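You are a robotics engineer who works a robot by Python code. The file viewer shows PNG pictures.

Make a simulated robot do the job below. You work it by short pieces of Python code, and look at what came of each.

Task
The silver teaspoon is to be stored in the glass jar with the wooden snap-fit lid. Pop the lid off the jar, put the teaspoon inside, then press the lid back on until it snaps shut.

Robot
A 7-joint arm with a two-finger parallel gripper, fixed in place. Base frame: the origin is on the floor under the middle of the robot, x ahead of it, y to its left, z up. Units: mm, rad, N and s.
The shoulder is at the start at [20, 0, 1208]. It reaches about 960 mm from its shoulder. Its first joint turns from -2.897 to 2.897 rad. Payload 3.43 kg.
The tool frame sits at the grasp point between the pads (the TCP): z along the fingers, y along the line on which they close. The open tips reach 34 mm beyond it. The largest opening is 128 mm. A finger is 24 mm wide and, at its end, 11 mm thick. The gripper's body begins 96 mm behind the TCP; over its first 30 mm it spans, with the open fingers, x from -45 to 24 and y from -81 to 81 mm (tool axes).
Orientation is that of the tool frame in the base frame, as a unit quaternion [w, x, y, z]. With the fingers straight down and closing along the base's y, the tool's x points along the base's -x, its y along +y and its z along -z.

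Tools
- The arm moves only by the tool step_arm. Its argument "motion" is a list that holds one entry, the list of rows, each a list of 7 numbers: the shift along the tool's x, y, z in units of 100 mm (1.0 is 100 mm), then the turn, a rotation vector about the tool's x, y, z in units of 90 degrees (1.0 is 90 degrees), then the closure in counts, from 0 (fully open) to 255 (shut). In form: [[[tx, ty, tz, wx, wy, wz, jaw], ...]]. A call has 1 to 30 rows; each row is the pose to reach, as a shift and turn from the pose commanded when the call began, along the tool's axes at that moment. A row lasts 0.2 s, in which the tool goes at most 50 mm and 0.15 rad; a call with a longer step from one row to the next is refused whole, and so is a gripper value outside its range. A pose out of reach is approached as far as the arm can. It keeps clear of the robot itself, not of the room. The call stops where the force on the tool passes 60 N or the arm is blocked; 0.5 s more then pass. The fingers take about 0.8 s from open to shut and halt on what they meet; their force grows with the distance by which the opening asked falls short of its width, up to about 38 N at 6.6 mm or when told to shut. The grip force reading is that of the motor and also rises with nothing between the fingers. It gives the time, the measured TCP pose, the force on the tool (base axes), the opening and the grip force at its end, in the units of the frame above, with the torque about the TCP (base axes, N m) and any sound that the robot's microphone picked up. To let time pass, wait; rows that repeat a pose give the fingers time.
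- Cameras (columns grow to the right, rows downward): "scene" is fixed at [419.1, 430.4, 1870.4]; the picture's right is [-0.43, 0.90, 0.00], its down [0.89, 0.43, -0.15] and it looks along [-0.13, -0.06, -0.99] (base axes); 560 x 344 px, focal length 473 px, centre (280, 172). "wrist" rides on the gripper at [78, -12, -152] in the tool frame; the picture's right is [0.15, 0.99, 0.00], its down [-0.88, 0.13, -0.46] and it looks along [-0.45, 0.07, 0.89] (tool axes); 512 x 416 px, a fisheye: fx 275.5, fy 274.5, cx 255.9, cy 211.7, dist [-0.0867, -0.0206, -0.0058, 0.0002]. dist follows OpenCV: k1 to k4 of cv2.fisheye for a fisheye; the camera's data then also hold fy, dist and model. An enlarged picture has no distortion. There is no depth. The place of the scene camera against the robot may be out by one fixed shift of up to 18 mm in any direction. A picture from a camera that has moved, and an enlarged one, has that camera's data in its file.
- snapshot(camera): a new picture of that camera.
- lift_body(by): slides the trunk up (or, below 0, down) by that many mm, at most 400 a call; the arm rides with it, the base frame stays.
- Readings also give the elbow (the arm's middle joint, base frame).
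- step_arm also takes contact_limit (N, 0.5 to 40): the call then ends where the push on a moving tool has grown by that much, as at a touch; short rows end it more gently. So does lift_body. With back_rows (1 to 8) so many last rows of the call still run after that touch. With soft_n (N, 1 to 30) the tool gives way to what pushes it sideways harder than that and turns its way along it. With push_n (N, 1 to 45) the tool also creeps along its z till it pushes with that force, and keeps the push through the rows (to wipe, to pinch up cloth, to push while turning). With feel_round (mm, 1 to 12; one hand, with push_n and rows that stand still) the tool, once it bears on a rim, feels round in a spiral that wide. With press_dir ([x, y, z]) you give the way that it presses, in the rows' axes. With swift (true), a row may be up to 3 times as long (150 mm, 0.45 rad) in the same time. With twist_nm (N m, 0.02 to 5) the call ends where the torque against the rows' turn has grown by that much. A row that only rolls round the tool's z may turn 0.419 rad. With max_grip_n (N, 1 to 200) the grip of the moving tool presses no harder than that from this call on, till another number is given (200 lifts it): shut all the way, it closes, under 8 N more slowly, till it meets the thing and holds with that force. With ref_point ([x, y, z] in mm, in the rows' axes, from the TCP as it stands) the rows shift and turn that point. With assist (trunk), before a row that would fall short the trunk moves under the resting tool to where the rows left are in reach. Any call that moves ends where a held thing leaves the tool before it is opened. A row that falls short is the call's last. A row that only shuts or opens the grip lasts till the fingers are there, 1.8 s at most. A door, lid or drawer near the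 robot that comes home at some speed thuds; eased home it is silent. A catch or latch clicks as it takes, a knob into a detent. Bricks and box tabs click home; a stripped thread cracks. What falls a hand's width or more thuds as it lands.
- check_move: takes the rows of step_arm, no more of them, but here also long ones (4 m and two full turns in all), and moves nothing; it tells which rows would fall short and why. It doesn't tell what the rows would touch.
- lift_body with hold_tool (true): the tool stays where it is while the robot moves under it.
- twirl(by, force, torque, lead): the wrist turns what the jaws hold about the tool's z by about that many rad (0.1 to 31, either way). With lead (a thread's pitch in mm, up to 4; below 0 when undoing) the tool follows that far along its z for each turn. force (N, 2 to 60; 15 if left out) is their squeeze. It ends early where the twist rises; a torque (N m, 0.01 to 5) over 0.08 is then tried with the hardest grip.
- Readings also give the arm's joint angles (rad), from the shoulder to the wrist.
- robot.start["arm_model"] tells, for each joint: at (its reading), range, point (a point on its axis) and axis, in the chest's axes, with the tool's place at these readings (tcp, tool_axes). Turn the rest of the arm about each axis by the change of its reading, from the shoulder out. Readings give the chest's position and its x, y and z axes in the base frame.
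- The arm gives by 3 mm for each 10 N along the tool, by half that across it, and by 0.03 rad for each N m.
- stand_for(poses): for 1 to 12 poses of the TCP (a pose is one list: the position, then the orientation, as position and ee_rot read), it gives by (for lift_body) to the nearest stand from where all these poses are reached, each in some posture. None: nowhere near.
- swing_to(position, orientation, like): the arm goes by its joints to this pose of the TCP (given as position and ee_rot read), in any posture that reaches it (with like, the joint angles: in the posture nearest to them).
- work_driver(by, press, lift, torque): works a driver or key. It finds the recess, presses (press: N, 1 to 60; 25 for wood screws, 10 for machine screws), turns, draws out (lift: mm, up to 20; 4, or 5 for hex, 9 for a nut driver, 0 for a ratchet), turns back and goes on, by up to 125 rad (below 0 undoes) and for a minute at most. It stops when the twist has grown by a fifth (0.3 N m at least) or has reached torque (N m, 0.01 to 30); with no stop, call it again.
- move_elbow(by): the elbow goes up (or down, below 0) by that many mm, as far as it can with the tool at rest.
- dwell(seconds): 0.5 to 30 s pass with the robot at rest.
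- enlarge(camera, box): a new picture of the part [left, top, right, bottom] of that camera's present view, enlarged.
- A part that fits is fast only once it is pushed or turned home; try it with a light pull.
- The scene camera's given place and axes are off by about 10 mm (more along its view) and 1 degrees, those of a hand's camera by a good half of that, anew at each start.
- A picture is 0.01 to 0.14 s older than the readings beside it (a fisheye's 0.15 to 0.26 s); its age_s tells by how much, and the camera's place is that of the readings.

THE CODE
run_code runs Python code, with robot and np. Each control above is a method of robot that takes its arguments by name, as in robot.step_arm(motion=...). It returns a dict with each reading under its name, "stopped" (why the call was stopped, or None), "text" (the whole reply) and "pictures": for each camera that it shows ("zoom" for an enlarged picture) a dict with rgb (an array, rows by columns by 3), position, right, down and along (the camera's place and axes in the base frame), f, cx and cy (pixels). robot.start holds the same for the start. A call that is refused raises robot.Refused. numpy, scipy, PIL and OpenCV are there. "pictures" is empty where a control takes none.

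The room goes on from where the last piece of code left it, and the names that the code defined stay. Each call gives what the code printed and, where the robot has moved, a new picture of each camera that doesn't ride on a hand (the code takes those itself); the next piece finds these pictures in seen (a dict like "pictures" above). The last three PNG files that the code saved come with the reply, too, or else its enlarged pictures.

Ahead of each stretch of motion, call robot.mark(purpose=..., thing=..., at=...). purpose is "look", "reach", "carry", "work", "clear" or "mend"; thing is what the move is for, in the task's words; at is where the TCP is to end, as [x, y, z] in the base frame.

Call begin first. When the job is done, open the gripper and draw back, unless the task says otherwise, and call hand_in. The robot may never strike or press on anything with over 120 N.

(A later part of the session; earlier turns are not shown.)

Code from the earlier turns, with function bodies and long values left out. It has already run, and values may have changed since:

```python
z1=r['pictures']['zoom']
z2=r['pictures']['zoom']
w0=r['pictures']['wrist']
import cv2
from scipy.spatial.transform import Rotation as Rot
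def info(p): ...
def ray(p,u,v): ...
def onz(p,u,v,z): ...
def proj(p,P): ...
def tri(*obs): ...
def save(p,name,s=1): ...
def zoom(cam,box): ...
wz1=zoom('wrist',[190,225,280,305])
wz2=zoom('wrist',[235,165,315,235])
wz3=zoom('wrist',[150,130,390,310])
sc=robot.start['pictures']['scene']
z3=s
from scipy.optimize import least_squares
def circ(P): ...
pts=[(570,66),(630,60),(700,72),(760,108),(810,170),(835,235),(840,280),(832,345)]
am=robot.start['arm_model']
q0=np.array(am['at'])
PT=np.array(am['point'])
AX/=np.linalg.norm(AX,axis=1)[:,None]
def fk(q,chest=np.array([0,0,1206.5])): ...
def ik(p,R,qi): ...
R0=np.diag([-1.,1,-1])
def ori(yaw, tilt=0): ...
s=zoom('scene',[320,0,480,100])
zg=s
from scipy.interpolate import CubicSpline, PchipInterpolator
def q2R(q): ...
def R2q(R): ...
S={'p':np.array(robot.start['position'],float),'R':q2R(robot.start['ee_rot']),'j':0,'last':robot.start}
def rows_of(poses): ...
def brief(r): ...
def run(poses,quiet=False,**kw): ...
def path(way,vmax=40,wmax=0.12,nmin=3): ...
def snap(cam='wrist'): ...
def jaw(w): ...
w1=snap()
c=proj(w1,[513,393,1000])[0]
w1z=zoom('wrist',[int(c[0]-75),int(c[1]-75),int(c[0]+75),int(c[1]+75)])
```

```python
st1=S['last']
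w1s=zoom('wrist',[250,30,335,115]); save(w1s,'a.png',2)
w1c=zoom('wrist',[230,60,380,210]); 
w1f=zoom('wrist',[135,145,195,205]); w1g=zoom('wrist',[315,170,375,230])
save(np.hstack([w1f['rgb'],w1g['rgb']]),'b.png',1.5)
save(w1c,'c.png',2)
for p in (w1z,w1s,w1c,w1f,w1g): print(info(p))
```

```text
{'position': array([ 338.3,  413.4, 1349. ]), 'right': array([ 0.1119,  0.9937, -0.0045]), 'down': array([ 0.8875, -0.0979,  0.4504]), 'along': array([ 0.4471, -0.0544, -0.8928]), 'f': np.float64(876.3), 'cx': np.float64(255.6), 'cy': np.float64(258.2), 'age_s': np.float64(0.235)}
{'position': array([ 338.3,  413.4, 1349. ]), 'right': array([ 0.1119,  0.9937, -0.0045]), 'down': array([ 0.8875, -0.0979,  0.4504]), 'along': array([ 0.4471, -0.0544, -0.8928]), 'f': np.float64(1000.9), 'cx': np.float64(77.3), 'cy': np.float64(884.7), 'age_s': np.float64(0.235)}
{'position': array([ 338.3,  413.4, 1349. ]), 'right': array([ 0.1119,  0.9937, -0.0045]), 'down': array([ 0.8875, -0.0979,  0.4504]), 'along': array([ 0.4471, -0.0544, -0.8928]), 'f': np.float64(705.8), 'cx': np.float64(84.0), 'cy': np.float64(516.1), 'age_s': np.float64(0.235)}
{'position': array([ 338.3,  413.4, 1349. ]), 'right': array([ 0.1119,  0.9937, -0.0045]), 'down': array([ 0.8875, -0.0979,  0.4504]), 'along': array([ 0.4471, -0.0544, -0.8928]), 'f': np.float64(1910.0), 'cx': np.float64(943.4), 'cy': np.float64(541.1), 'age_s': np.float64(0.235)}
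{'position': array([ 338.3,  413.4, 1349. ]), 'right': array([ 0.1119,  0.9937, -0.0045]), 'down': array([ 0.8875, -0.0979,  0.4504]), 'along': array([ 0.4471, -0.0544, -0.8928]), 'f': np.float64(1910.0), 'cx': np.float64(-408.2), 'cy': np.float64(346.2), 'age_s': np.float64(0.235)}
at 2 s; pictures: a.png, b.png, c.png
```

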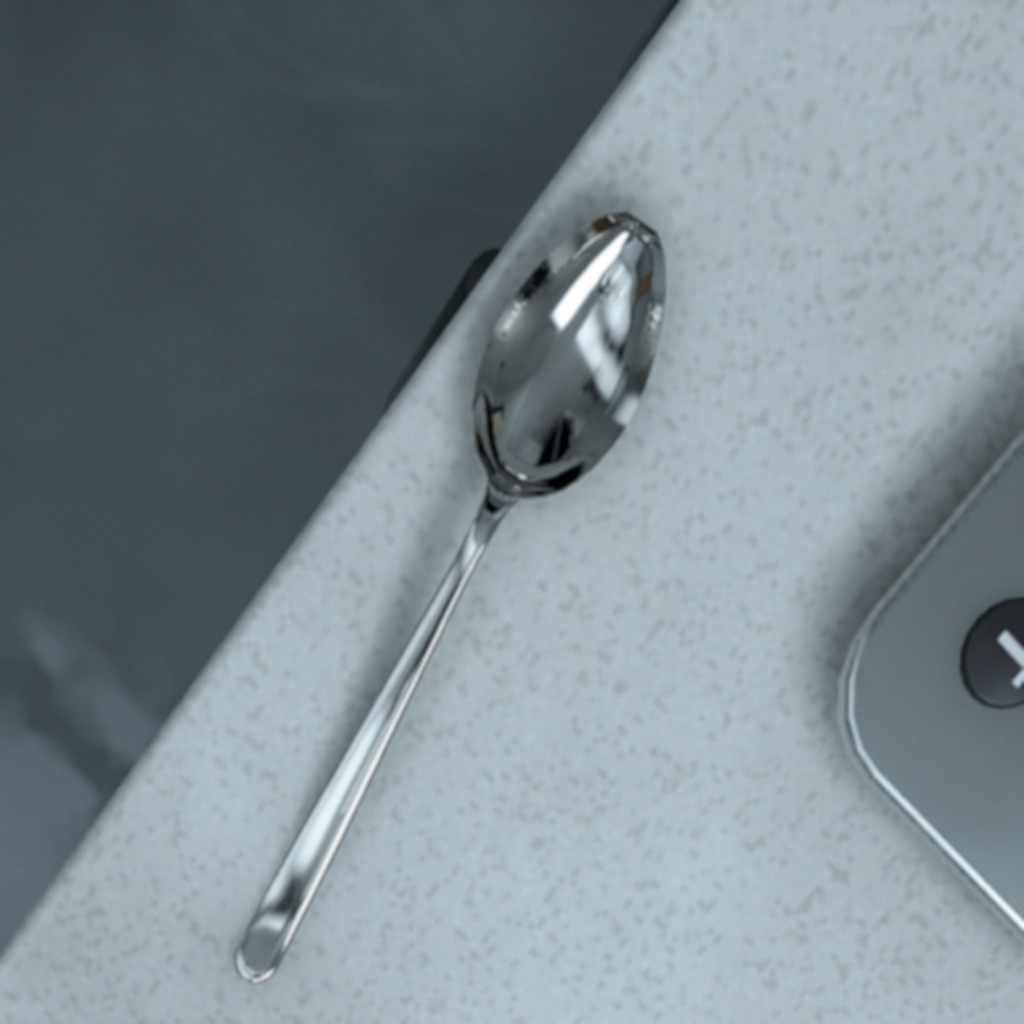

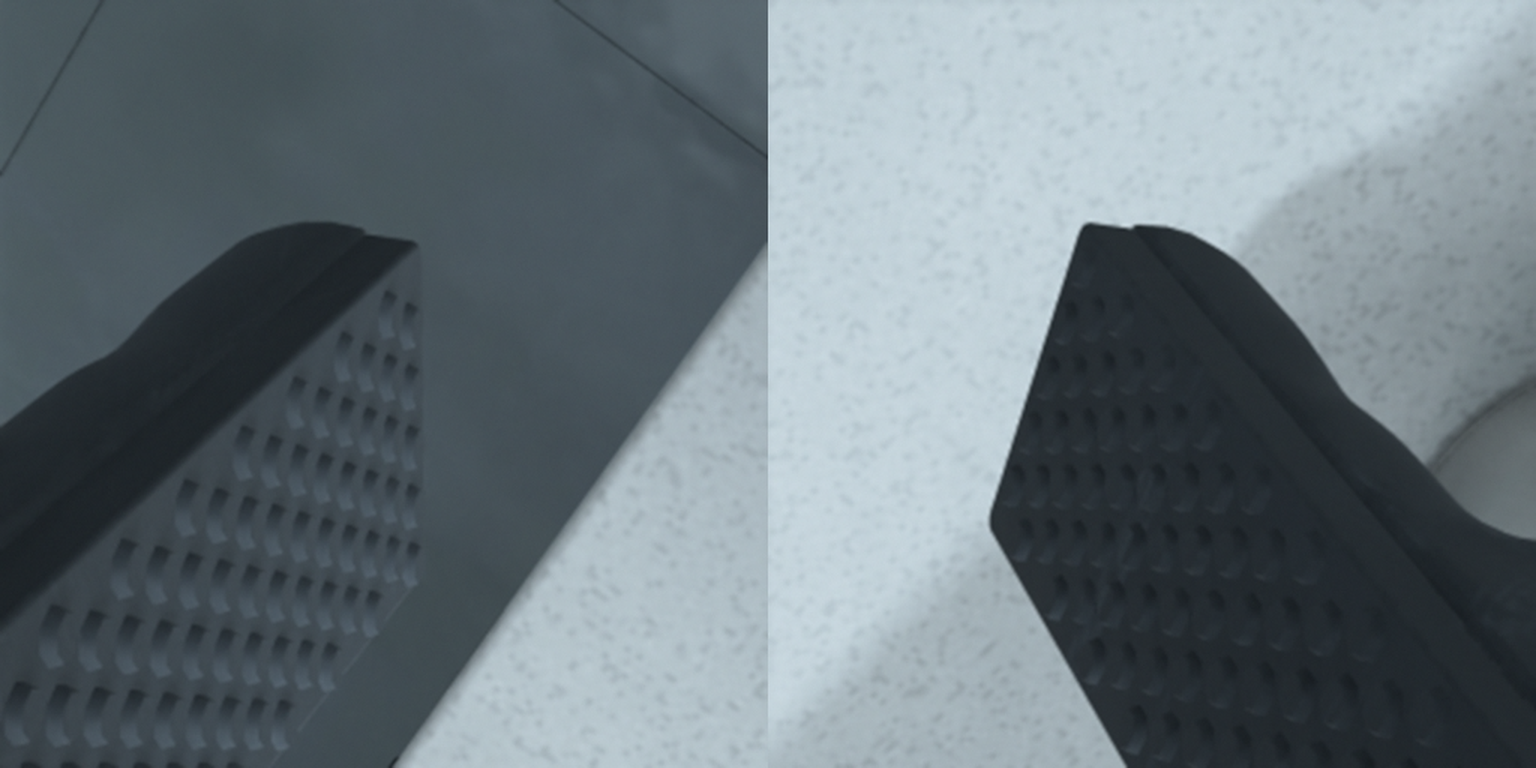

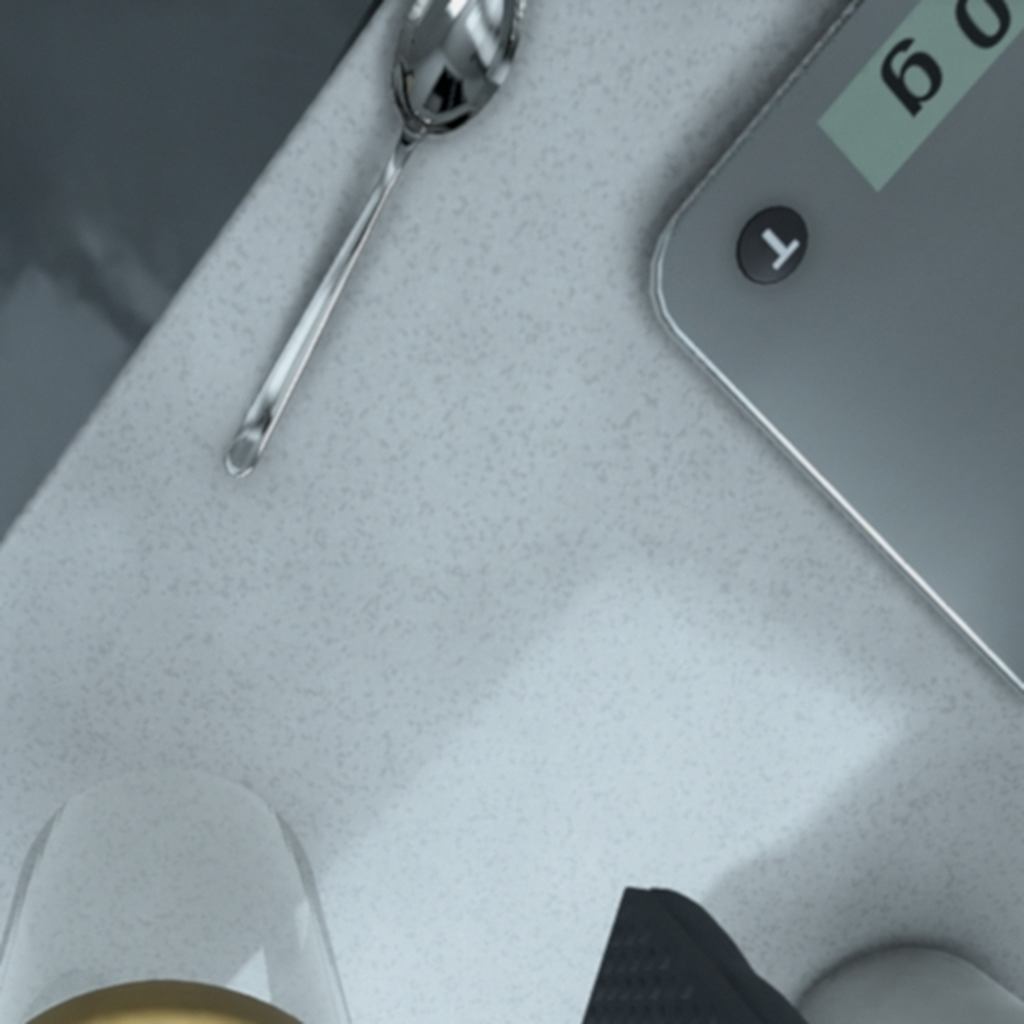

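```python
def tag(p,cam,st=None):
    p['cam']=cam
    if cam=='wrist':
        st=st or S['last']; p['tp']=np.array(st['position'],float); p['tR']=q2R(st['ee_rot'])
    return p
for p in (z1,z2,z3,sc,zg): tag(p,'scene')
for p in (w0,wz1,wz2,wz3): tag(p,'wrist',robot.start)
for p in (w1,w1z,w1s,w1c,w1f,w1g): tag(p,'wrist',st1)
def zoom(cam,box): 
    return tag(robot.enlarge(camera=cam,box=[int(b) for b in box])['pictures']['zoom'],cam)
def snap(cam='wrist'): return tag(robot.snapshot(camera=cam)['pictures'][cam],cam)
def Cm(p): return np.stack([p['right'],p['down'],p['along']],1)
for p in (w0,w1): print(p['tR'].T@(p['position']-p['tp']), (p['tR'].T@Cm(p)).round(4).tolist())
MT=np.mean([p['tR'].T@(p['position']-p['tp']) for p in (w0,w1)],0); MR=Rot.from_matrix([p['tR'].T@Cm(p) for p in (w0,w1)]).mean().as_matrix()
X=np.zeros(13); X[12]=905
def cor(p,x=None):
    x=X if x is None else x
    d=x[:6] if p['cam']=='wrist' else x[6:12]
    C=Cm(p); C2=C@Rot.from_rotvec(d[3:]).as_matrix(); q=dict(p)
    q['position']=p['position']+C@d[:3]; q['right'],q['down'],q['along']=C2.T
    return q
def intool(p):
    q=dict(p); q['position']=MT; q['right'],q['down'],q['along']=MR.T; return q
def onzv(p,uv,z):
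    uv=np.atleast_2d(uv); d=np.c_[(uv[:,0]-p['cx'])/p['f'],(uv[:,1]-p['cy'])/p['f'],np.ones(len(uv))]@Cm(p).T
    return p['position']+d*((z-p['position'][2])/d[:,2])[:,None]
def ortho(p,z,x0,x1,y0,y1,res=0.5,gray=True):
    xs=np.arange(x0,x1,res); ys=np.arange(y0,y1,res); G=np.stack(np.meshgrid(xs,ys,indexing='ij'),-1)
    uv=proj(p,np.c_[G.reshape(-1,2),np.full(G.size//2,z)]).reshape(G.shape).astype(np.float32)
    im=p['rgb'].astype(np.float32).mean(2) if gray else p['rgb']
    o=cv2.remap(im,uv[...,0],uv[...,1],cv2.INTER_CUBIC); h,w=im.shape[:2]
    return o,(uv[...,0]>2)&(uv[...,0]<w-3)&(uv[...,1]>2)&(uv[...,1]<h-3)
def match(a,b,box=(250,750,150,650),sr=50,hw=24,thr=0.5,z=None,res=0.5):
    z=X[12] if z is None else z; A,B=cor(a),cor(b); out=[]
    (ia,ma),(ib,mb)=ortho(A,z,*box,res),ortho(B,z,*box,res)
    hp=lambda i: np.clip(cv2.GaussianBlur(i,(0,0),1.0)-cv2.GaussianBlur(i,(0,0),4),-8,8)
    ha,hb=hp(ia),hp(ib)
    for i in range(hw+sr,ia.shape[0]-hw-sr,hw):
        for j in range(hw+sr,ia.shape[1]-hw-sr,hw):
            if not ma[i-hw:i+hw+1,j-hw:j+hw+1].all() or not mb[i,j]: continue
            t=ha[i-hw:i+hw+1,j-hw:j+hw+1]
            if (np.abs(t)>=8).mean()>0.03 or ia[i-hw:i+hw+1,j-hw:j+hw+1].min()<95: continue
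            m=cv2.matchTemplate(hb[i-hw-sr:i+hw+sr+1,j-hw-sr:j+hw+sr+1],t,cv2.TM_CCOEFF_NORMED)
            k,l=np.unravel_index(m.argmax(),m.shape)
            if m[k,l]<thr or min(k,l)==0 or max(k,l)==2*sr: continue
            dk=0.5*(m[k-1,l]-m[k+1,l])/(m[k-1,l]-2*m[k,l]+m[k+1,l]); dl=0.5*(m[k,l-1]-m[k,l+1])/(m[k,l-1]-2*m[k,l]+m[k,l+1])
            P=np.array([box[0]+i*res,box[2]+j*res,z]); D=np.array([k+dk-sr,l+dl-sr,0])*res
            out.append(np.r_[proj(A,P)[0],proj(B,P+D)[0],D[:2]])
    out=np.array(out)
    if len(out):
        md=np.median(out[:,4:],0); out=out[np.linalg.norm(out[:,4:]-md,axis=1)<4]; print(len(out),md.round(2))
    else: print('none')
    return (a,b,out)
M=[match(a,b) for a,b in [(wz2,w1s),(wz2,w1c),(wz1,w1z),(wz1,w1c),(z2,w1s),(z1,w1z),(z1,w1c),(z2,wz2),(z1,wz1)]]
FC=[(w1f,(418/1.5,241/1.5),(12,-64.1,34)),(w1f,(421/1.5,583/1.5),(-12,-64.1,34)),(w1g,((1084-768)/1.5,222/1.5),(12,64.1,34)),(w1g,((989-768)/1.5,522/1.5),(-12,64.1,34))]
for p,uv,P in FC: print(onzv(intool(p),uv,34).round(1),P)
def resid(x):
    r=[x[:3]/4,x[3:6]/0.007,x[6:9]/10,x[9:12]/0.015]
    for a,b,o in M:
        if len(o)>3: r.append(((onzv(cor(a,x),o[:,:2],x[12])-onzv(cor(b,x),o[:,2:4],x[12]))[:,:2]/0.25/np.sqrt(len(o)/6)).ravel())
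    for p,uv,P in FC: r.append((onzv(cor(intool(p),x),uv,P[2])[0]-P)[:2]/0.5)
    return np.concatenate(r)
s=least_squares(resid,X,x_scale=[1,1,1,.002,.002,.002]*2+[1],loss='soft_l1'); X=s.x; print(X.round(4),s.cost); print(np.sqrt(np.diag(np.linalg.inv(s.jac.T@s.jac))).round(4))
for p,uv,P in FC: print(onzv(cor(intool(p)),uv,34).round(1),P)
```

```text
[  77.29304511  -11.6        -153.55489305] [[0.1461, -0.8815, -0.4488], [0.9892, 0.1303, 0.0659], [0.0004, -0.4536, 0.8911]]
[  77.17596838  -10.42378424 -153.63500456] [[0.144, -0.8808, -0.4511], [0.9896, 0.1284, 0.0651], [0.0006, -0.4558, 0.8901]]
39 [2.6  3.69]
60 [2.51 3.59]
125 [1.88 3.22]
113 [1.96 3.27]
31 [ 3.67 -8.53]
110 [  4.56 -10.05]
106 [ 4.5  -9.51]
38 [  1.15 -12.32]
102 [  2.49 -12.99]
[[ 15.1 -69.3  34. ]] (12, -64.1, 34)
[[ -9.8 -69.3  34. ]] (-12, -64.1, 34)
[[14.9 63.5 34. ]] (12, 64.1, 34)
[[-8.9 63.5 34. ]] (-12, 64.1, 34)
[ 1.040000e-02  1.411200e+00  8.240500e+00 -4.200000e-03  1.020000e-02
  4.900000e-03 -1.054550e+01 -1.916320e+01 -7.204900e+00 -2.700000e-02
  1.400000e-03  6.300000e-03  8.931464e+02] 28.824389276213413
[3.5390e-01 2.9910e-01 7.7490e-01 7.0000e-04 9.0000e-04 1.5000e-03
 4.7923e+00 7.1723e+00 1.6987e+00 7.5000e-03 5.0000e-03 1.2000e-03
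 7.7660e-01]
[[ 12.1 -64.1  34. ]] (12, -64.1, 34)
[[-11.9 -64.2  34. ]] (-12, -64.1, 34)
[[11.4 64.2 34. ]] (12, 64.1, 34)
[[-11.7  64.1  34. ]] (-12, 64.1, 34)
at 2 s; pictures: none, as the robot has not moved
```

```python
def lid_contour(p,thr=None):
    im=cv2.GaussianBlur(p['rgb'].astype(np.float32),(0,0),0.7); s=(im[...,0]-im[...,2])
    m=(s>(5 if thr is None else thr)).astype(np.uint8); cs,_=cv2.findContours(m,cv2.RETR_EXTERNAL,cv2.CHAIN_APPROX_NONE); c=max(cs,key=cv2.contourArea)[:,0].astype(float)
    return c
def sil_dist(p,uv,c,zt,r,h,fil=2.0):
    # min over height of (radial distance - profile radius)
    a=np.linspace(0,np.pi/2,5); prof=[(zt-fil+fil*np.sin(t),r-fil+fil*np.cos(t)) for t in a]+[(zt-h*k,r) for k in (0.33,0.66,1)]
    return np.min([np.linalg.norm(onzv(p,uv,z)[:,:2]-c,axis=1)-rr for z,rr in prof],0)
LC=[(w1z,lid_contour(w1z)[::8]),(z3,lid_contour(z3)[::8])]
def fitlid(LC,x0=[513,393,1055,52,15]):
    s=least_squares(lambda y:np.concatenate([sil_dist(cor(p),c,y[:2],y[2],y[3],y[4]) for p,c in LC]),x0,loss='soft_l1',f_scale=0.3); return s.x,np.std(s.fun)
print(fitlid(LC))
print(circ([onz(cor(z3),u/2,v/2,X[12]) for u,v in pts]))
print(circ([onz(cor(wz1),u/2,v/2,X[12]) for u,v in [(480,321),(400,335),(340,368),(295,408),(560,337),(600,360)]]))
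print('handle tip',tri((cor(w1s),250/2,981/2),(cor(wz2),198/2,808/2)))
print('bowl tip',tri((cor(w1s),642/2,220/2),(cor(wz2),755/2,302/2)))
print('glass',onz(cor(w1z),960/2,890/2,X[12]))
```

```text
(array([ 521.31991297,  392.24648036, 1079.13618085,   50.97658112,
         12.97740392]), np.float64(0.876725735867851))
(array([525.48733417, 394.67142918]), np.float64(52.280829295266784), np.float64(0.19162192928772478))
(array([525.37798815, 394.99853525]), np.float64(49.14861392746767), np.float64(0.5862835731555905))
handle tip (array([388.75510062, 430.20555985, 894.8809207 ]), [0.6323167882480105, 0.6323167882481164])
bowl tip (array([270.38419769, 510.72920185, 903.26623734]), [0.022107315967388172, 0.022107315967078524])
glass [722.58172602 519.34248098 893.14638384]
at 2 s; pictures: none, as the robot has not moved
```

```python
robot.mark(purpose='reach',thing='wooden lid of the glass jar',at=[522,393,1101])
r=run(path([([490,396,1172],ori(-30),0),([522,393,1145],ori(-35),0)],vmax=35))
def meanstate(n=6):
    rs=[robot.snapshot(camera='wrist') for _ in range(n)]
    return rs
rs=meanstate(3); print(rs[0].keys()); print([x['pictures']['wrist']['position'] for x in rs])
w2=snap(); save(w2,'a.png',2)
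c=proj(cor(w2),[522,393,1070])[0]; print(c)
w2z=zoom('wrist',[c[0]-85,c[1]-100,c[0]+85,c[1]+70]); save(w2z,'b.png',2)
c=proj(cor(w2),[420,450,895])[0]; print(c)
w2c=zoom('wrist',[c[0]-55,c[1]-55,c[0]+55,c[1]+55]); save(w2c,'c.png',2)
```

```text
{'t': 3.9, 'stopped': None, 'position': [521.6, 391.1, 1146.3], 'ee_rot': [0.0, 0.302, 0.953, -0.002], 'wrist_force': [-0.4, 0.3, 0.6], 'wrist_torque': [0.0, 0.03, -0.01], 'gripper_width': 128.2, 'grip_force': 0.1, 'joint angles': [-0.81, 0.829, -0.316, 0.951, 0.234, 1.395, 1.162]}
  > joints allow a turn about the tool's z of: [2.094, -4.538]
  cmd [ 522.  393. 1145.]
dict_keys(['stopped', 'text', 'taken', 'pictures'])
[array([ 451.6,  428.4, 1298.9]), array([ 451.6,  428.4, 1298.9]), array([ 451.6,  428.4, 1298.9])]
[253.77798776 169.20252277]
[257.17137767  56.68053298]
at 4 s; pictures: scene, a.png, b.png, c.png
```

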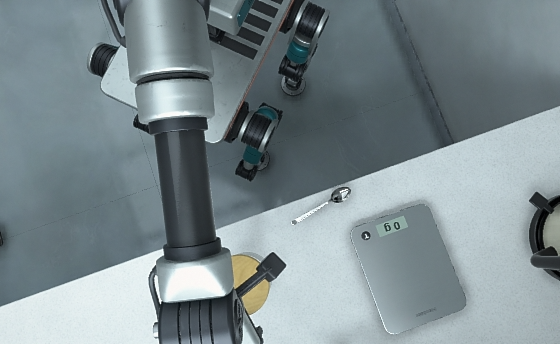

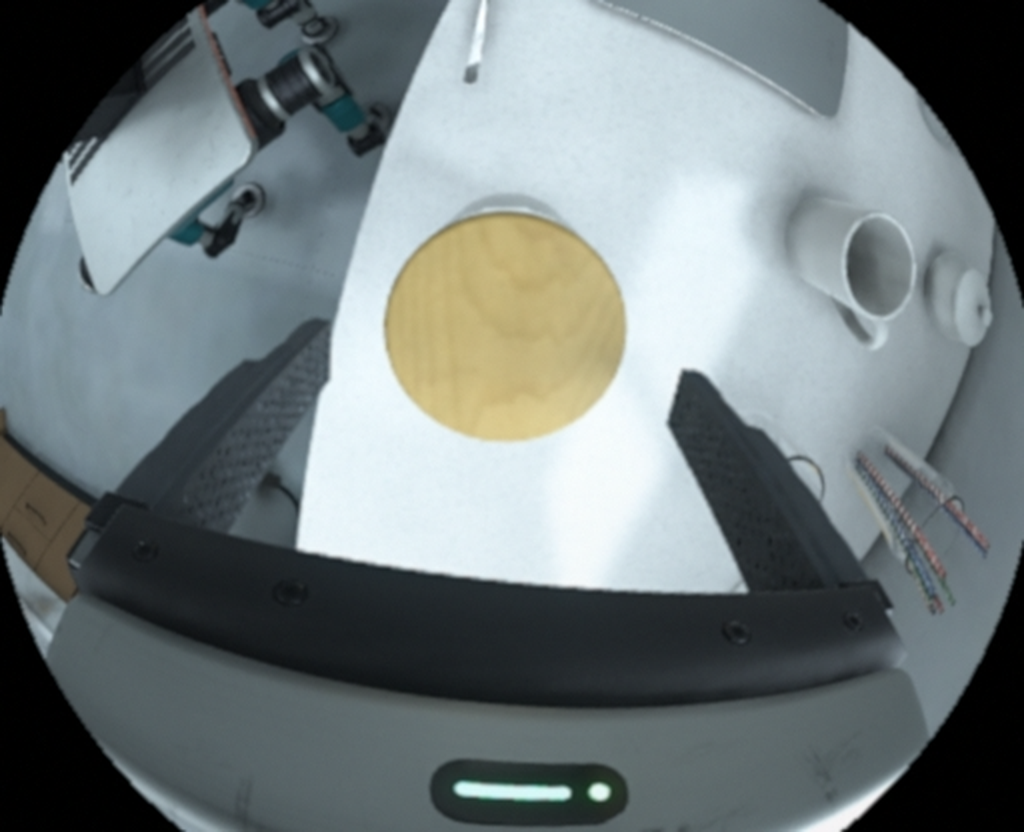

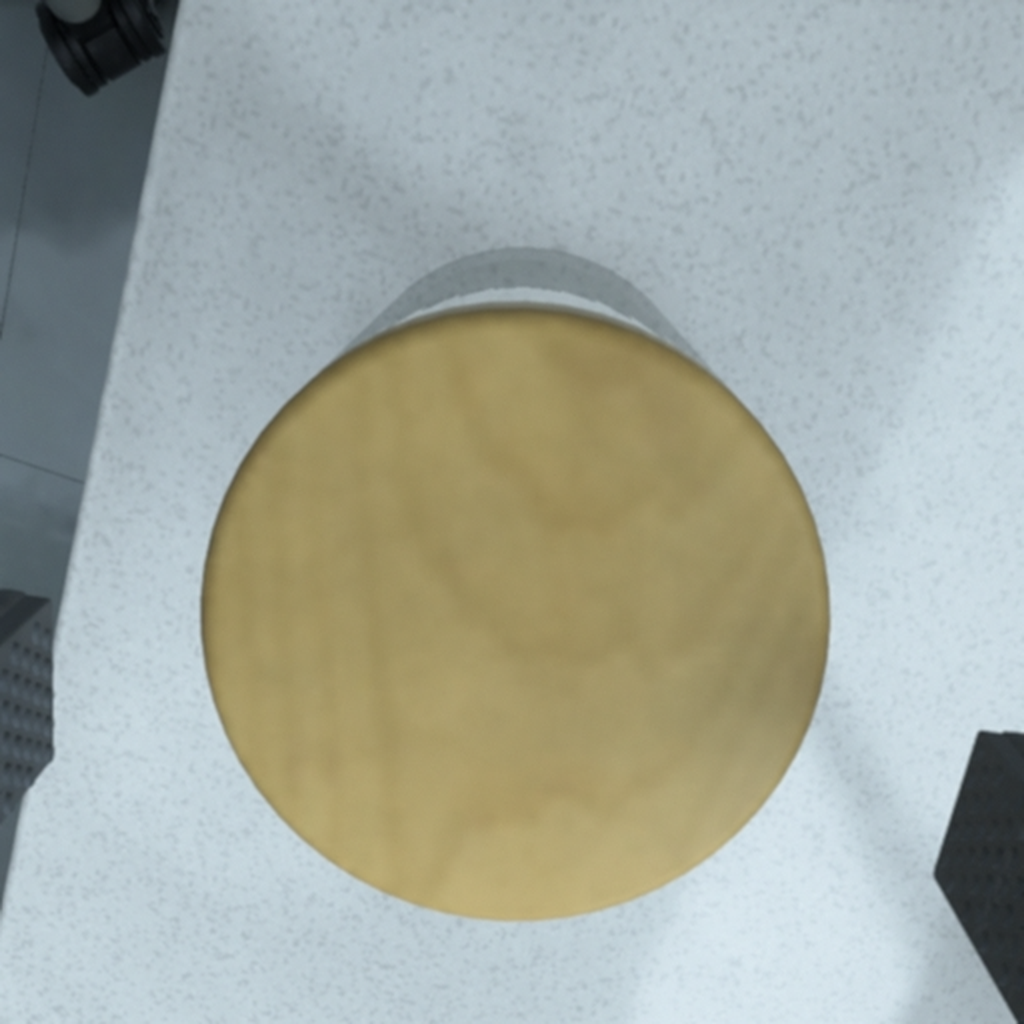

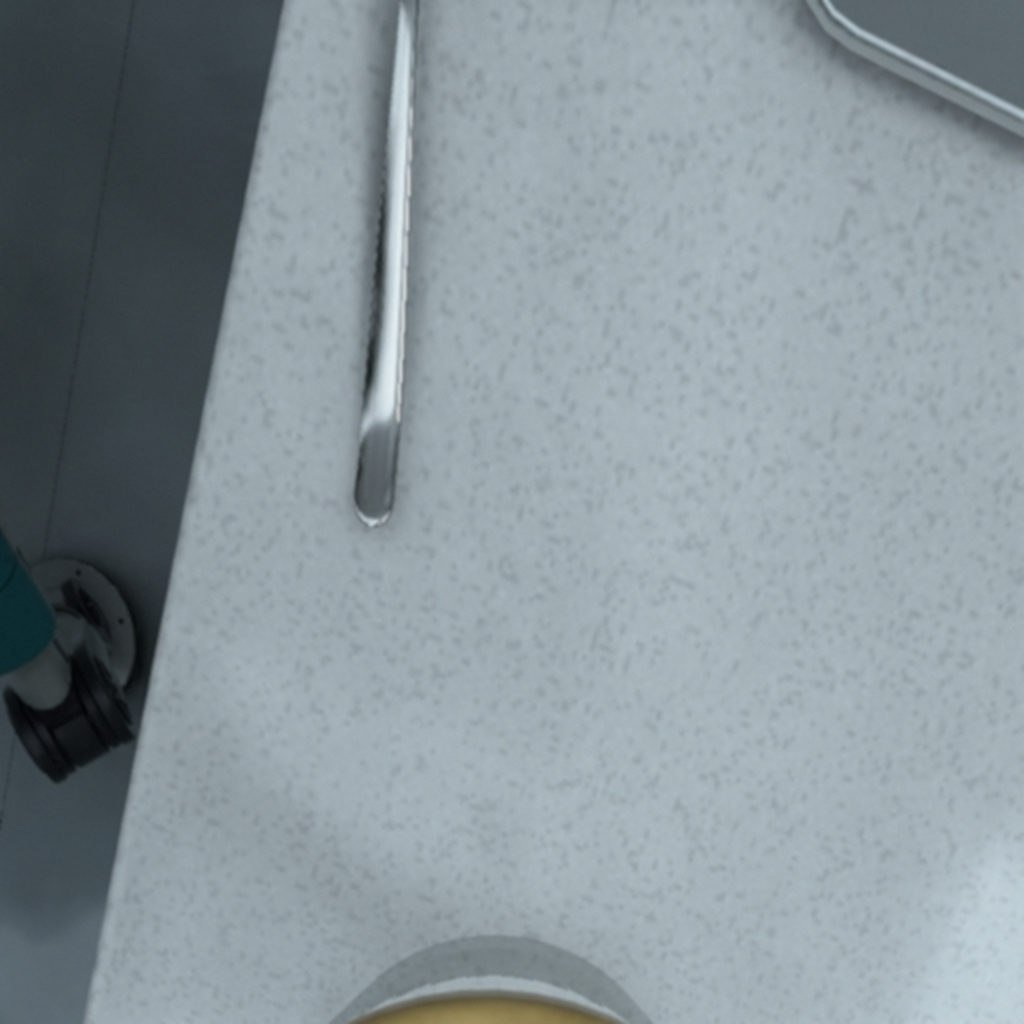

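```python
w2d=zoom('wrist',[170,190,330,300])
M+=[match(a,b) for a,b in [(w2c,w1c),(w2c,w1s),(w2c,wz2),(w2z,w1z),(w2z,wz1),(w2c,z2),(w2z,z1)]]
print(w2['tR'].T@(w2['position']-w2['tp']))
LC=[(w1z,lid_contour(w1z,12)[::12]),(z3,lid_contour(z3,12)[::12]),(w2z,lid_contour(w2z,12)[::12])]
stops={}
def sid(p):
    if p['cam']!='wrist': return None
    return stops.setdefault(tuple(np.round(p['position'],1)),len(stops))
for p in (w0,w1,w2): sid(p)
def cor2(p,x):
    q=cor(p,x); i=sid(p)
    if i is not None and 18+6*i<len(x):
        d=x[18+6*i:24+6*i]; q['position']=q['position']+d[:3]; q['right'],q['down'],q['along']=(Rot.from_rotvec(d[3:]).as_matrix()@Cm(q)).T
    return q
def resid2(x,fw=0.4):
    n=x[18:].reshape(-1,6)
    r=[x[:3]/4,x[3:6]/0.007,x[6:9]/10,x[9:12]/0.015,(n[:,:3]/0.4).ravel(),(n[:,3:]/0.0015).ravel()]
    for a,b,o in M:
        if len(o)>3: r.append(((onzv(cor2(a,x),o[:,:2],x[12])-onzv(cor2(b,x),o[:,2:4],x[12]))[:,:2]/0.2/np.sqrt(len(o)/10)).ravel())
    for p,uv,P in FC: r.append((onzv(cor(intool(p),x),uv,P[2])[0]-P)[:2]/fw)
    y=x[13:18]
    for p,c in LC: r.append(sil_dist(cor2(p,x),c,y[:2],y[2],y[3],y[4])/0.3/np.sqrt(len(c)/6))
    return np.concatenate(r)
for fw in (5,0.4):
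    x0=np.r_[X[:13],522,393,1078,51,13,np.zeros(18)]
    s=least_squares(resid2,x0,args=(fw,),x_scale=[1,1,1,.002,.002,.002]*2+[1]*6+[1,1,1,.002,.002,.002]*3,loss='soft_l1')
    np.set_printoptions(suppress=True,linewidth=150)
    print(s.x.round(4),s.cost); print(np.sqrt(np.diag(np.linalg.inv(s.jac.T@s.jac))).round(4)[:18])
XX=s.x; X=XX[:13]
```

```text
158 [ 3.23 -1.2 ]
29 [ 2.96 -1.84]
51 [ 2.95 -1.88]
98 [ 3.59 -0.26]
80 [ 3.69 -0.35]
42 [ 3.31 -1.76]
83 [ 3.52 -0.47]
[  78.52239536  -10.40648088 -152.6564397 ]
[   1.8993    2.8669    7.1039    0.        0.0066   -0.0047    1.9114   -1.7762   -6.4181   -0.0052   -0.0108    0.0013  898.4239  518.8819
  395.0124 1080.1612   50.4517   13.362     0.224    -0.        0.101     0.0014    0.0005   -0.0029   -2.4711    0.2355    0.0369   -0.0001
    0.        0.0001    0.2341   -0.2387   -0.1539   -0.0011    0.        0.0127] 48.12324297330268
[1.8674 2.0144 4.883  0.0013 0.0024 0.0036 2.5103 2.9359 5.0329 0.0023 0.0017 0.0038 4.8607 2.2389 1.9578 4.7716 0.2003 0.864 ]
[   1.2818    2.1315    8.372     0.0001    0.0056   -0.0026    1.4399   -1.9925   -4.4849   -0.0051   -0.0107    0.0029  897.2873  518.4657
  394.0647 1078.8728   50.4174   13.3507    0.1954    0.1452    0.0928    0.0017    0.0006   -0.002    -2.5779    0.1977    0.0225   -0.0003
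   -0.        0.0008    0.2679   -0.5107   -0.1256   -0.0015    0.        0.0134] 50.95218485298363
[0.456  0.3592 0.6041 0.0013 0.002  0.0021 1.6044 2.0304 1.2062 0.0023 0.0017 0.0023 1.0967 0.752  0.6299 0.9542 0.1632 0.8625]
at 4 s; pictures: 028_zoom.png
```

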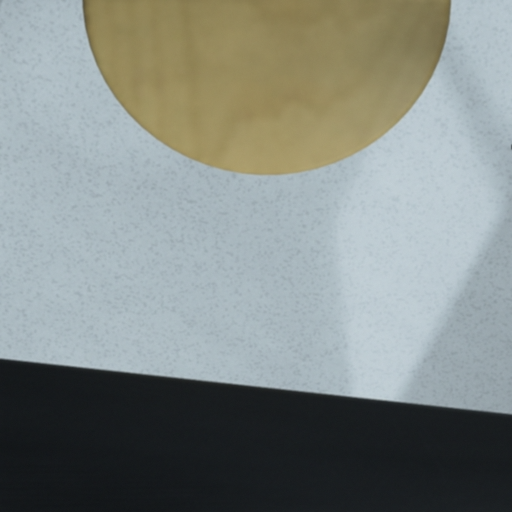

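```python
def resid2(x,fw=0.4,sp=0.8,sr=0.004):
    n=x[18:].reshape(-1,6)
    r=[x[:3]/5,x[3:6]/0.007,x[6:9]/10,x[9:12]/0.015,(n[:,:3]/sp).ravel(),(n[:,3:]/sr).ravel()]
    for a,b,o in M:
        if len(o)>3: r.append(((onzv(cor2(a,x),o[:,:2],x[12])-onzv(cor2(b,x),o[:,2:4],x[12]))[:,:2]/0.2/np.sqrt(len(o)/10)).ravel())
    for p,uv,P in FC: r.append((onzv(cor(intool(p),x),uv,P[2])[0]-P)[:2]/fw)
    y=x[13:18]
    for p,c in LC: r.append(sil_dist(cor2(p,x),c,y[:2],y[2],y[3],y[4])/0.3/np.sqrt(len(c)/6))
    return np.concatenate(r)
MT=np.mean([p['tR'].T@(p['position']-p['tp']) for p in (w0,w1,w2)]+[[78,-12,-152]],0); MR=Rot.from_matrix([p['tR'].T@Cm(p) for p in (w0,w1,w2)]).mean().as_matrix()
s=least_squares(resid2,XX,x_scale=[1,1,1,.002,.002,.002]*2+[1]*6+[1,1,1,.002,.002,.002]*3)
print(s.x.round(4),s.cost); print(np.sqrt(np.diag(np.linalg.inv(s.jac.T@s.jac))).round(4)[:18])
XX=s.x; X=XX[:13]
def true_tool(p,x=None):
    c=cor2(p,XX if x is None else x); m=cor(intool(p)); R=Cm(c)@Cm(m).T; return c['position']-R@m['position'],R
for p in (w0,w1,w2):
    tp,tR=true_tool(p); print(tp.round(1),p['tp'],Rot.from_matrix(tR@p['tR'].T).as_rotvec().round(4))
print('lid top in tool',tR.T@(XX[13:16]-tp), XX[13:16]-tp)
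print('jar base',circ([onz(cor(z3),u/2,v/2,X[12]) for u,v in pts]))
def draw(p,curves,name,s=2,x=None):
    im=cv2.resize(p['rgb'],None,fx=s,fy=s,interpolation=cv2.INTER_CUBIC).copy(); c=cor2(p,XX)
    for P in curves:
        for u,v in proj(c,P):
            if abs(u)<5000 and abs(v)<5000: cv2.circle(im,(int((u+.5)*s),int((v+.5)*s)),1,(255,0,0),-1)
    save(im,name)
def ring(c,z,r,n=72):
    a=np.linspace(0,2*np.pi,n,endpoint=False); return np.c_[c[0]+r*np.cos(a),c[1]+r*np.sin(a),np.full(n,z)]
y=XX[13:18]
draw(w1z,[ring(y,y[2]-2,y[3]),ring(y,y[2]-y[4],y[3]),ring(y,X[12],y[3])],'a.png')
draw(wz1,[ring(y,X[12],y[3]),ring(y,X[12]+50,y[3])],'b.png')
```

```text
[   1.4069    3.0997    7.9733    0.0002    0.004    -0.0002    0.9363   -0.5937   -5.6548   -0.0045   -0.0108    0.0074  897.7662  519.7702
  393.0727 1079.4838   50.4353   13.3389    0.7547    0.6881    0.2382    0.002     0.0009   -0.0035   -1.8457    0.175    -0.0172   -0.0008
    0.0002   -0.0008    1.0922   -0.8691   -0.2574   -0.002     0.0001    0.0118] 49.43449510595423
[0.5881 0.4923 0.5959 0.0023 0.0026 0.0021 1.6713 2.109  1.6703 0.0024 0.0018 0.0026 1.5467 0.9644 0.7949 1.2114 0.1937 0.8409]
[ 142.3  399.9 1313.6] [ 141.3  399.7 1312.9] [ 0.0015  0.0017 -0.003 ]
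[ 413.7  403.7 1195.7] [ 414.6  403.4 1194.9] [-0.0016 -0.0013 -0.0023]
[ 522.9  392.  1145.7] [ 521.6  391.1 1146.3] [-0.0009  0.0003  0.0128]
lid top in tool [ 3.27916905 -0.51260481 66.25603721] [ -3.093414     1.12109136 -66.26036063]
jar base (array([520.96420681, 392.84997842]), np.float64(51.75004136232538), np.float64(0.17911165346056787))
at 4 s; pictures: a.png, b.png
```

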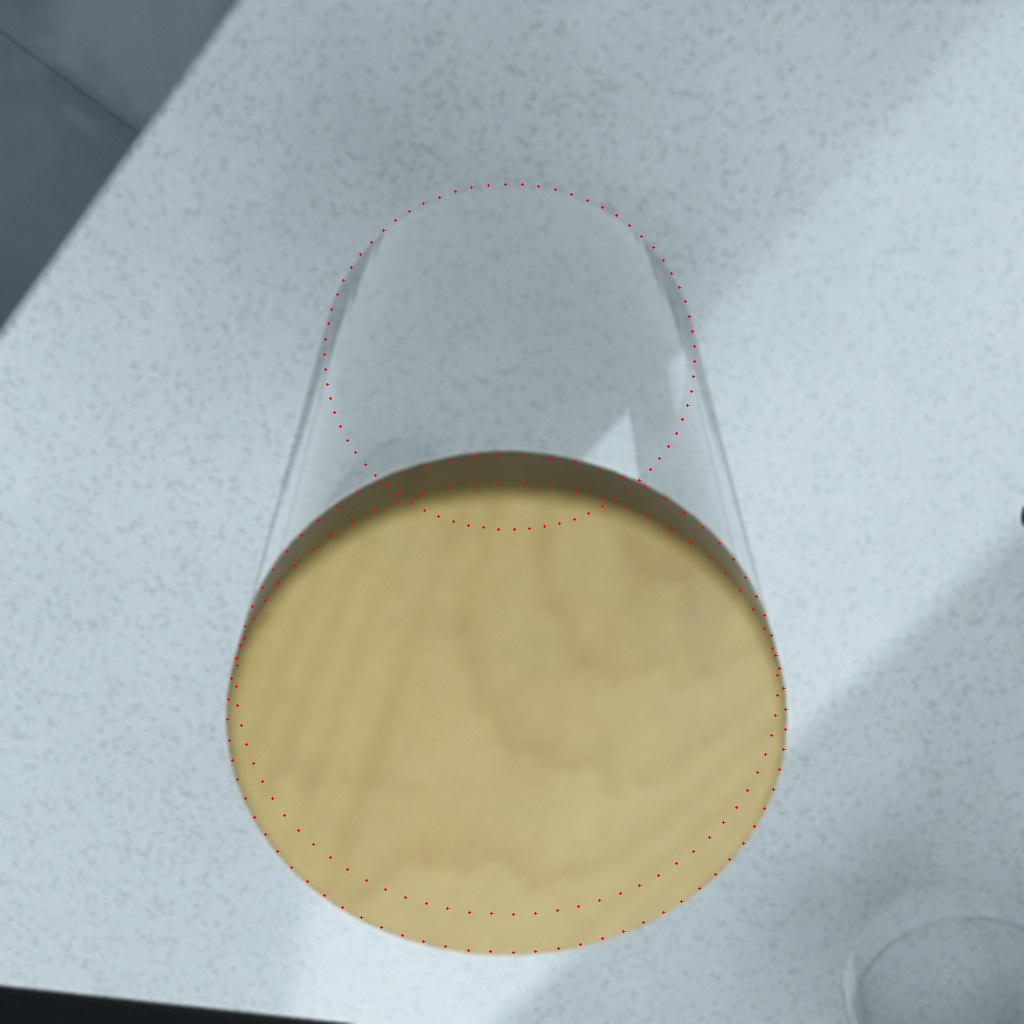

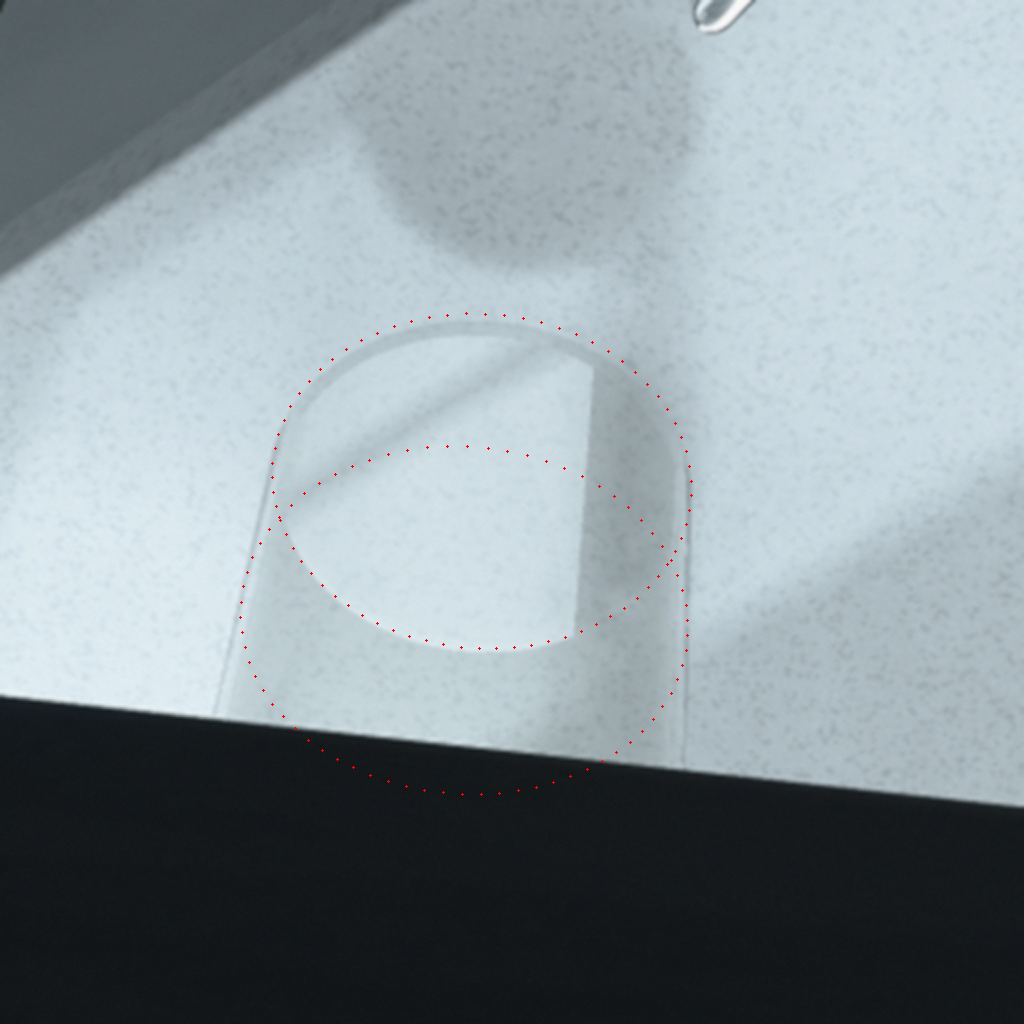

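```python
RL=ori(-35); PG=np.array([519.0,394.0,1101.7])
robot.mark(purpose='reach',thing='wooden lid of the glass jar',at=PG.tolist())
r=run(path([(PG,RL,jaw(114))],vmax=14))
w3=snap(); save(w3,'a.png',2)
w3z=zoom('wrist',[150,85,360,295]); save(w3z,'b.png',2)
def lid_in_tool(p,r=None,h=None):
    c=lid_contour(p,12)[::6]; m=cor(intool(p)); F=np.diag([-1.,1,-1]); m2=dict(m); m2['position']=F@m['position']; m2['right'],m2['down'],m2['along']=(F@Cm(m)).T
    s=least_squares(lambda y:sil_dist(m2,c,y[:2],y[2],r or XX[16],h or XX[17]),[0,0,-25],loss='soft_l1',f_scale=0.2)
    return (F@s.x).round(2),np.median(np.abs(s.fun)).round(2)
print(lid_in_tool(w2z),lid_in_tool(w3z))
```

```text
{'t': 5.3, 'stopped': None, 'position': [517.6, 392.5, 1100.8], 'ee_rot': [0.0, 0.302, 0.953, -0.002], 'wrist_force': [-0.6, 0.0, 0.5], 'wrist_torque': [-0.01, -0.03, 0.0], 'gripper_width': 113.3, 'grip_force': 0.0, 'joint angles': [-0.822, 0.85, -0.305, 1.042, 0.237, 1.283, 1.159]}
  > joints allow a turn about the tool's z of: [2.094, -4.538]
  cmd [ 519.   394.  1101.7]
(array([ 3.28, -0.45, 66.53]), np.float64(0.09)) (array([ 2.66, -3.37, 17.79]), np.float64(0.12))
at 5 s; pictures: scene, a.png, b.png
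```

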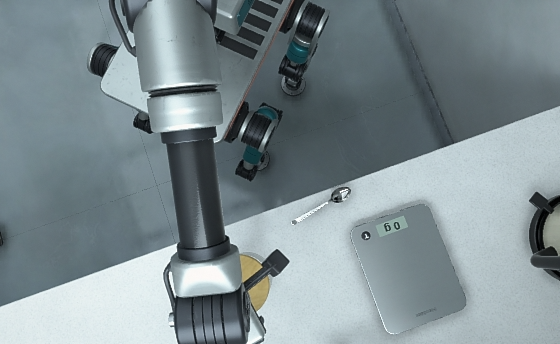

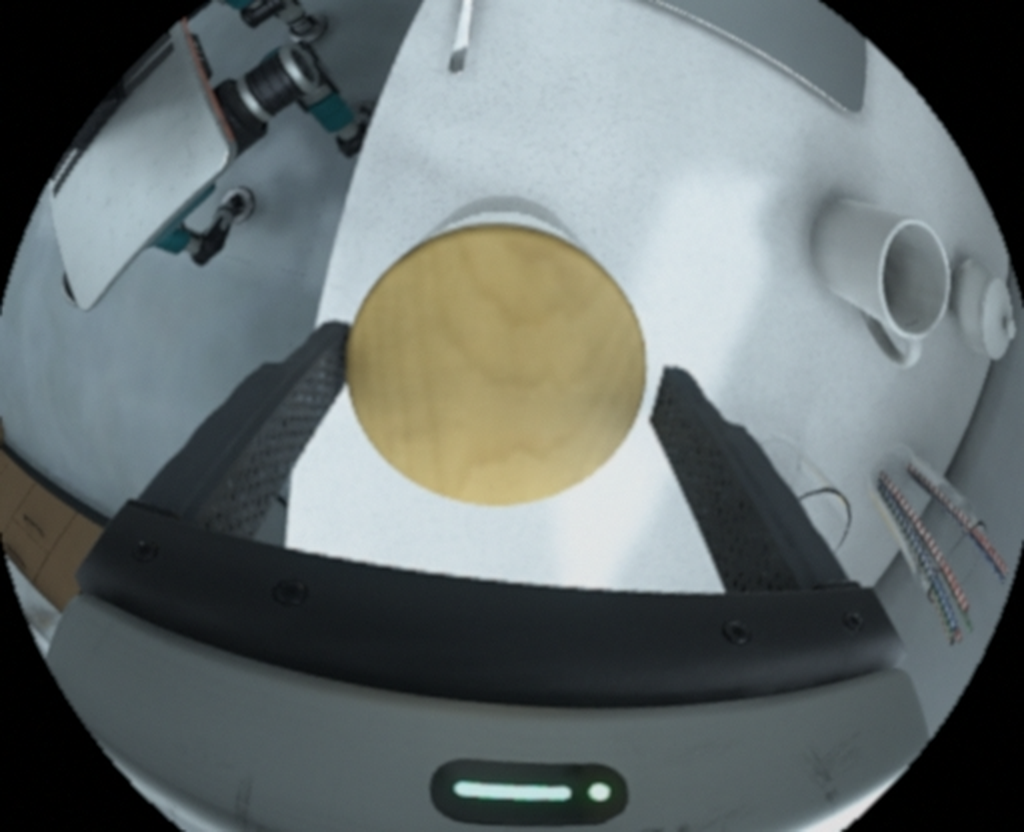

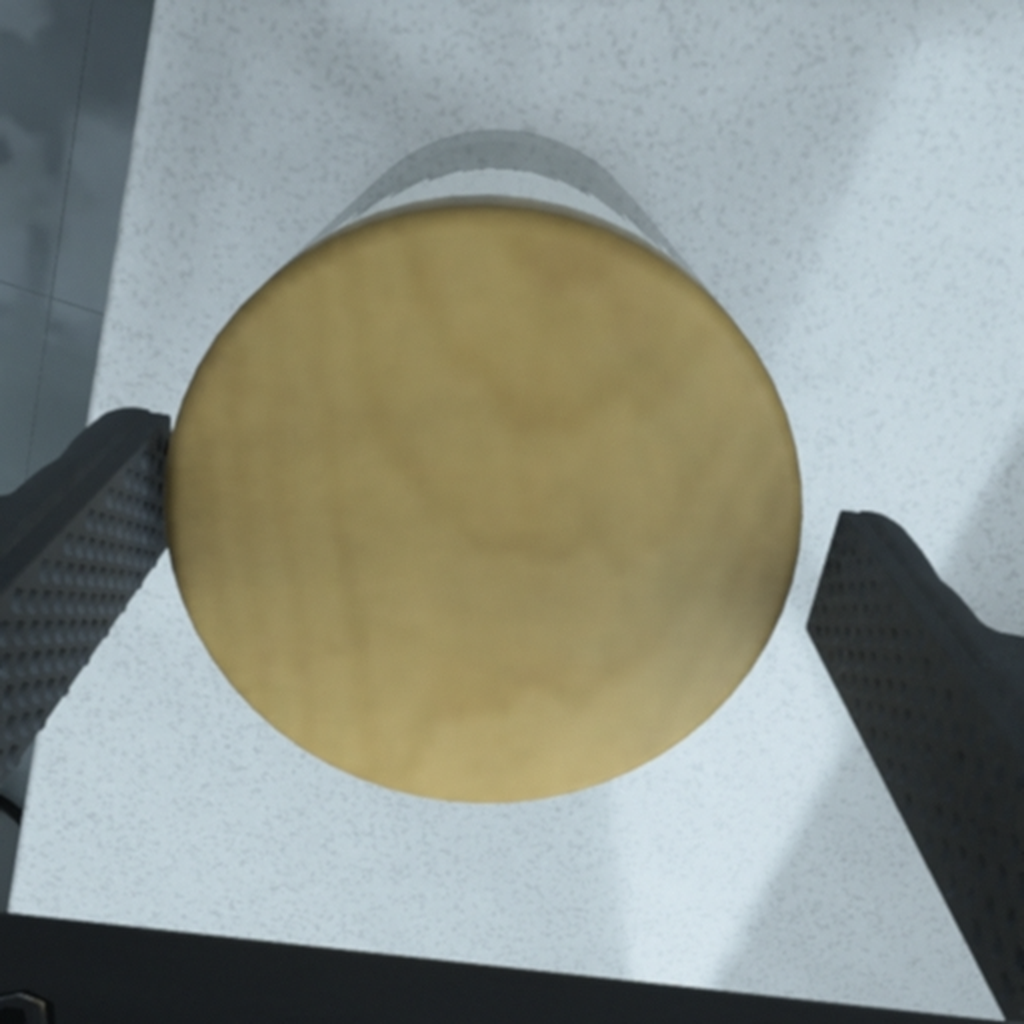

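```python
w3c=zoom('wrist',[200,0,320,110]); w3d=zoom('wrist',[315,60,405,180])
print(info({k:v for k,v in w3z.items() if k in('position','right','down','along','f','cx','cy')}))
sid(w3)
M+=[match(a,b) for a,b in [(w3c,w2c),(w3c,w1c),(w3z,w2z),(w3z,w1z),(w3d,w1c),(w3z,z1),(w3z,w2d)]]
LC.append((w3z,lid_contour(w3z,12)[::12]))
w3f=zoom('wrist',[150,150,200,200]); w3g=zoom('wrist',[305,170,355,220])
save(np.hstack([w3f['rgb'],w3g['rgb']]),'b.png',1.5)
def solve(sp=1.5,sr=0.006):
    global XX,X
    n=len(stops); XX=np.r_[XX,np.zeros(18+6*n-len(XX))]
    s=least_squares(resid2,XX,kwargs=dict(sp=sp,sr=sr),x_scale=[1,1,1,.002,.002,.002]*2+[1]*6+[1,1,1,.002,.002,.002]*n,loss='soft_l1',f_scale=2)
    XX=s.x; X=XX[:13]; print(XX[:18].round(4),s.cost); print(np.sqrt(np.diag(np.linalg.inv(s.jac.T@s.jac))).round(4)[:18])
solve()
for p in (w0,w1,w2,w3):
    tp,tR=true_tool(p); print(tp.round(1),p['tp'],Rot.from_matrix(tR@p['tR'].T).as_rotvec().round(4))
print('lid top in tool',tR.T@(XX[13:16]-tp), XX[13:16]-tp)
for a,b,o in M:
    if len(o)>3:
        d=(onzv(cor2(a,XX),o[:,:2],X[12])-onzv(cor2(b,XX),o[:,2:4],X[12]))[:,:2]; print(len(o),d.mean(0).round(2),d.std(0).round(2))
```

```text
{'position': array([ 448.3,  429.8, 1255.2]), 'right': array([ 0.4487,  0.8937, -0.0041]), 'down': array([ 0.7964, -0.3978,  0.4554]), 'along': array([ 0.4053, -0.2076, -0.8903]), 'f': np.float64(561.4), 'cx': np.float64(258.4), 'cy': np.float64(315.7)}
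148 [6.42 2.4 ]
144 [9.1  0.53]
20 [-0.36  4.49]
100 [7.1  1.05]
66 [ 8.06 -0.34]
53 [ 5.96 -0.02]
66 [-0.63  3.92]
[   1.2742    2.9877    7.9343   -0.0002    0.0044    0.0012    0.8839   -1.6773    1.4006   -0.0037   -0.0099    0.0067  905.4811  515.5602
  393.1665 1084.213    49.7083   13.2274] 192.8376872407266
[0.7003 0.5936 0.604  0.0028 0.0032 0.0026 1.7897 2.0802 3.3002 0.002  0.0017 0.0035 3.0235 1.56   1.1044 2.0844 0.3301 0.8102]
[ 144.6  400.1 1313.1] [ 141.3  399.7 1312.9] [ 0.0004  0.0021 -0.0014]
[ 412.   403.5 1196.7] [ 414.6  403.4 1194.9] [-0.0021 -0.0006 -0.0008]
[ 519.7  391.6 1147.5] [ 521.6  391.1 1146.3] [-0.0012  0.0021  0.0145]
[ 520.6  393.9 1099.4] [ 517.6  392.5 1100.8] [ 0.0001 -0.0028  0.0012]
lid top in tool [ 3.72944056 -3.47558376 15.18283573] [ -5.02546567  -0.75549985 -15.18797137]
39 [-0.02 -0.06] [0.07 0.06]
60 [-0.01 -0.02] [0.09 0.06]
125 [0.   0.03] [0.12 0.14]
113 [0.1  0.07] [0.11 0.11]
31 [-0.03 -0.01] [0.03 0.02]
110 [-0.02  0.02] [0.03 0.06]
106 [ 0.03 -0.02] [0.03 0.02]
38 [0.02 0.04] [0.1  0.06]
102 [-0.03 -0.04] [0.08 0.12]
158 [ 0.02 -0.01] [0.04 0.05]
29 [-0.04 -0.04] [0.06 0.05]
51 [0.08 0.05] [0.07 0.05]
98 [0.01 0.02] [0.21 0.12]
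80 [-0.01 -0.02] [0.05 0.06]
42 [-0.02 -0.05] [0.03 0.04]
83 [0.02 0.02] [0.03 0.03]
148 [-0.    0.01] [0.03 0.03]
144 [ 0.02 -0.  ] [0.04 0.03]
20 [ 0.66 -0.44] [2.   1.38]
100 [-0.05  0.01] [0.04 0.06]
66 [ 0.01 -0.  ] [0.04 0.05]
53 [-0.04  0.03] [0.04 0.04]
66 [0. 0.] [0.04 0.04]
at 5 s; pictures: b.png
```

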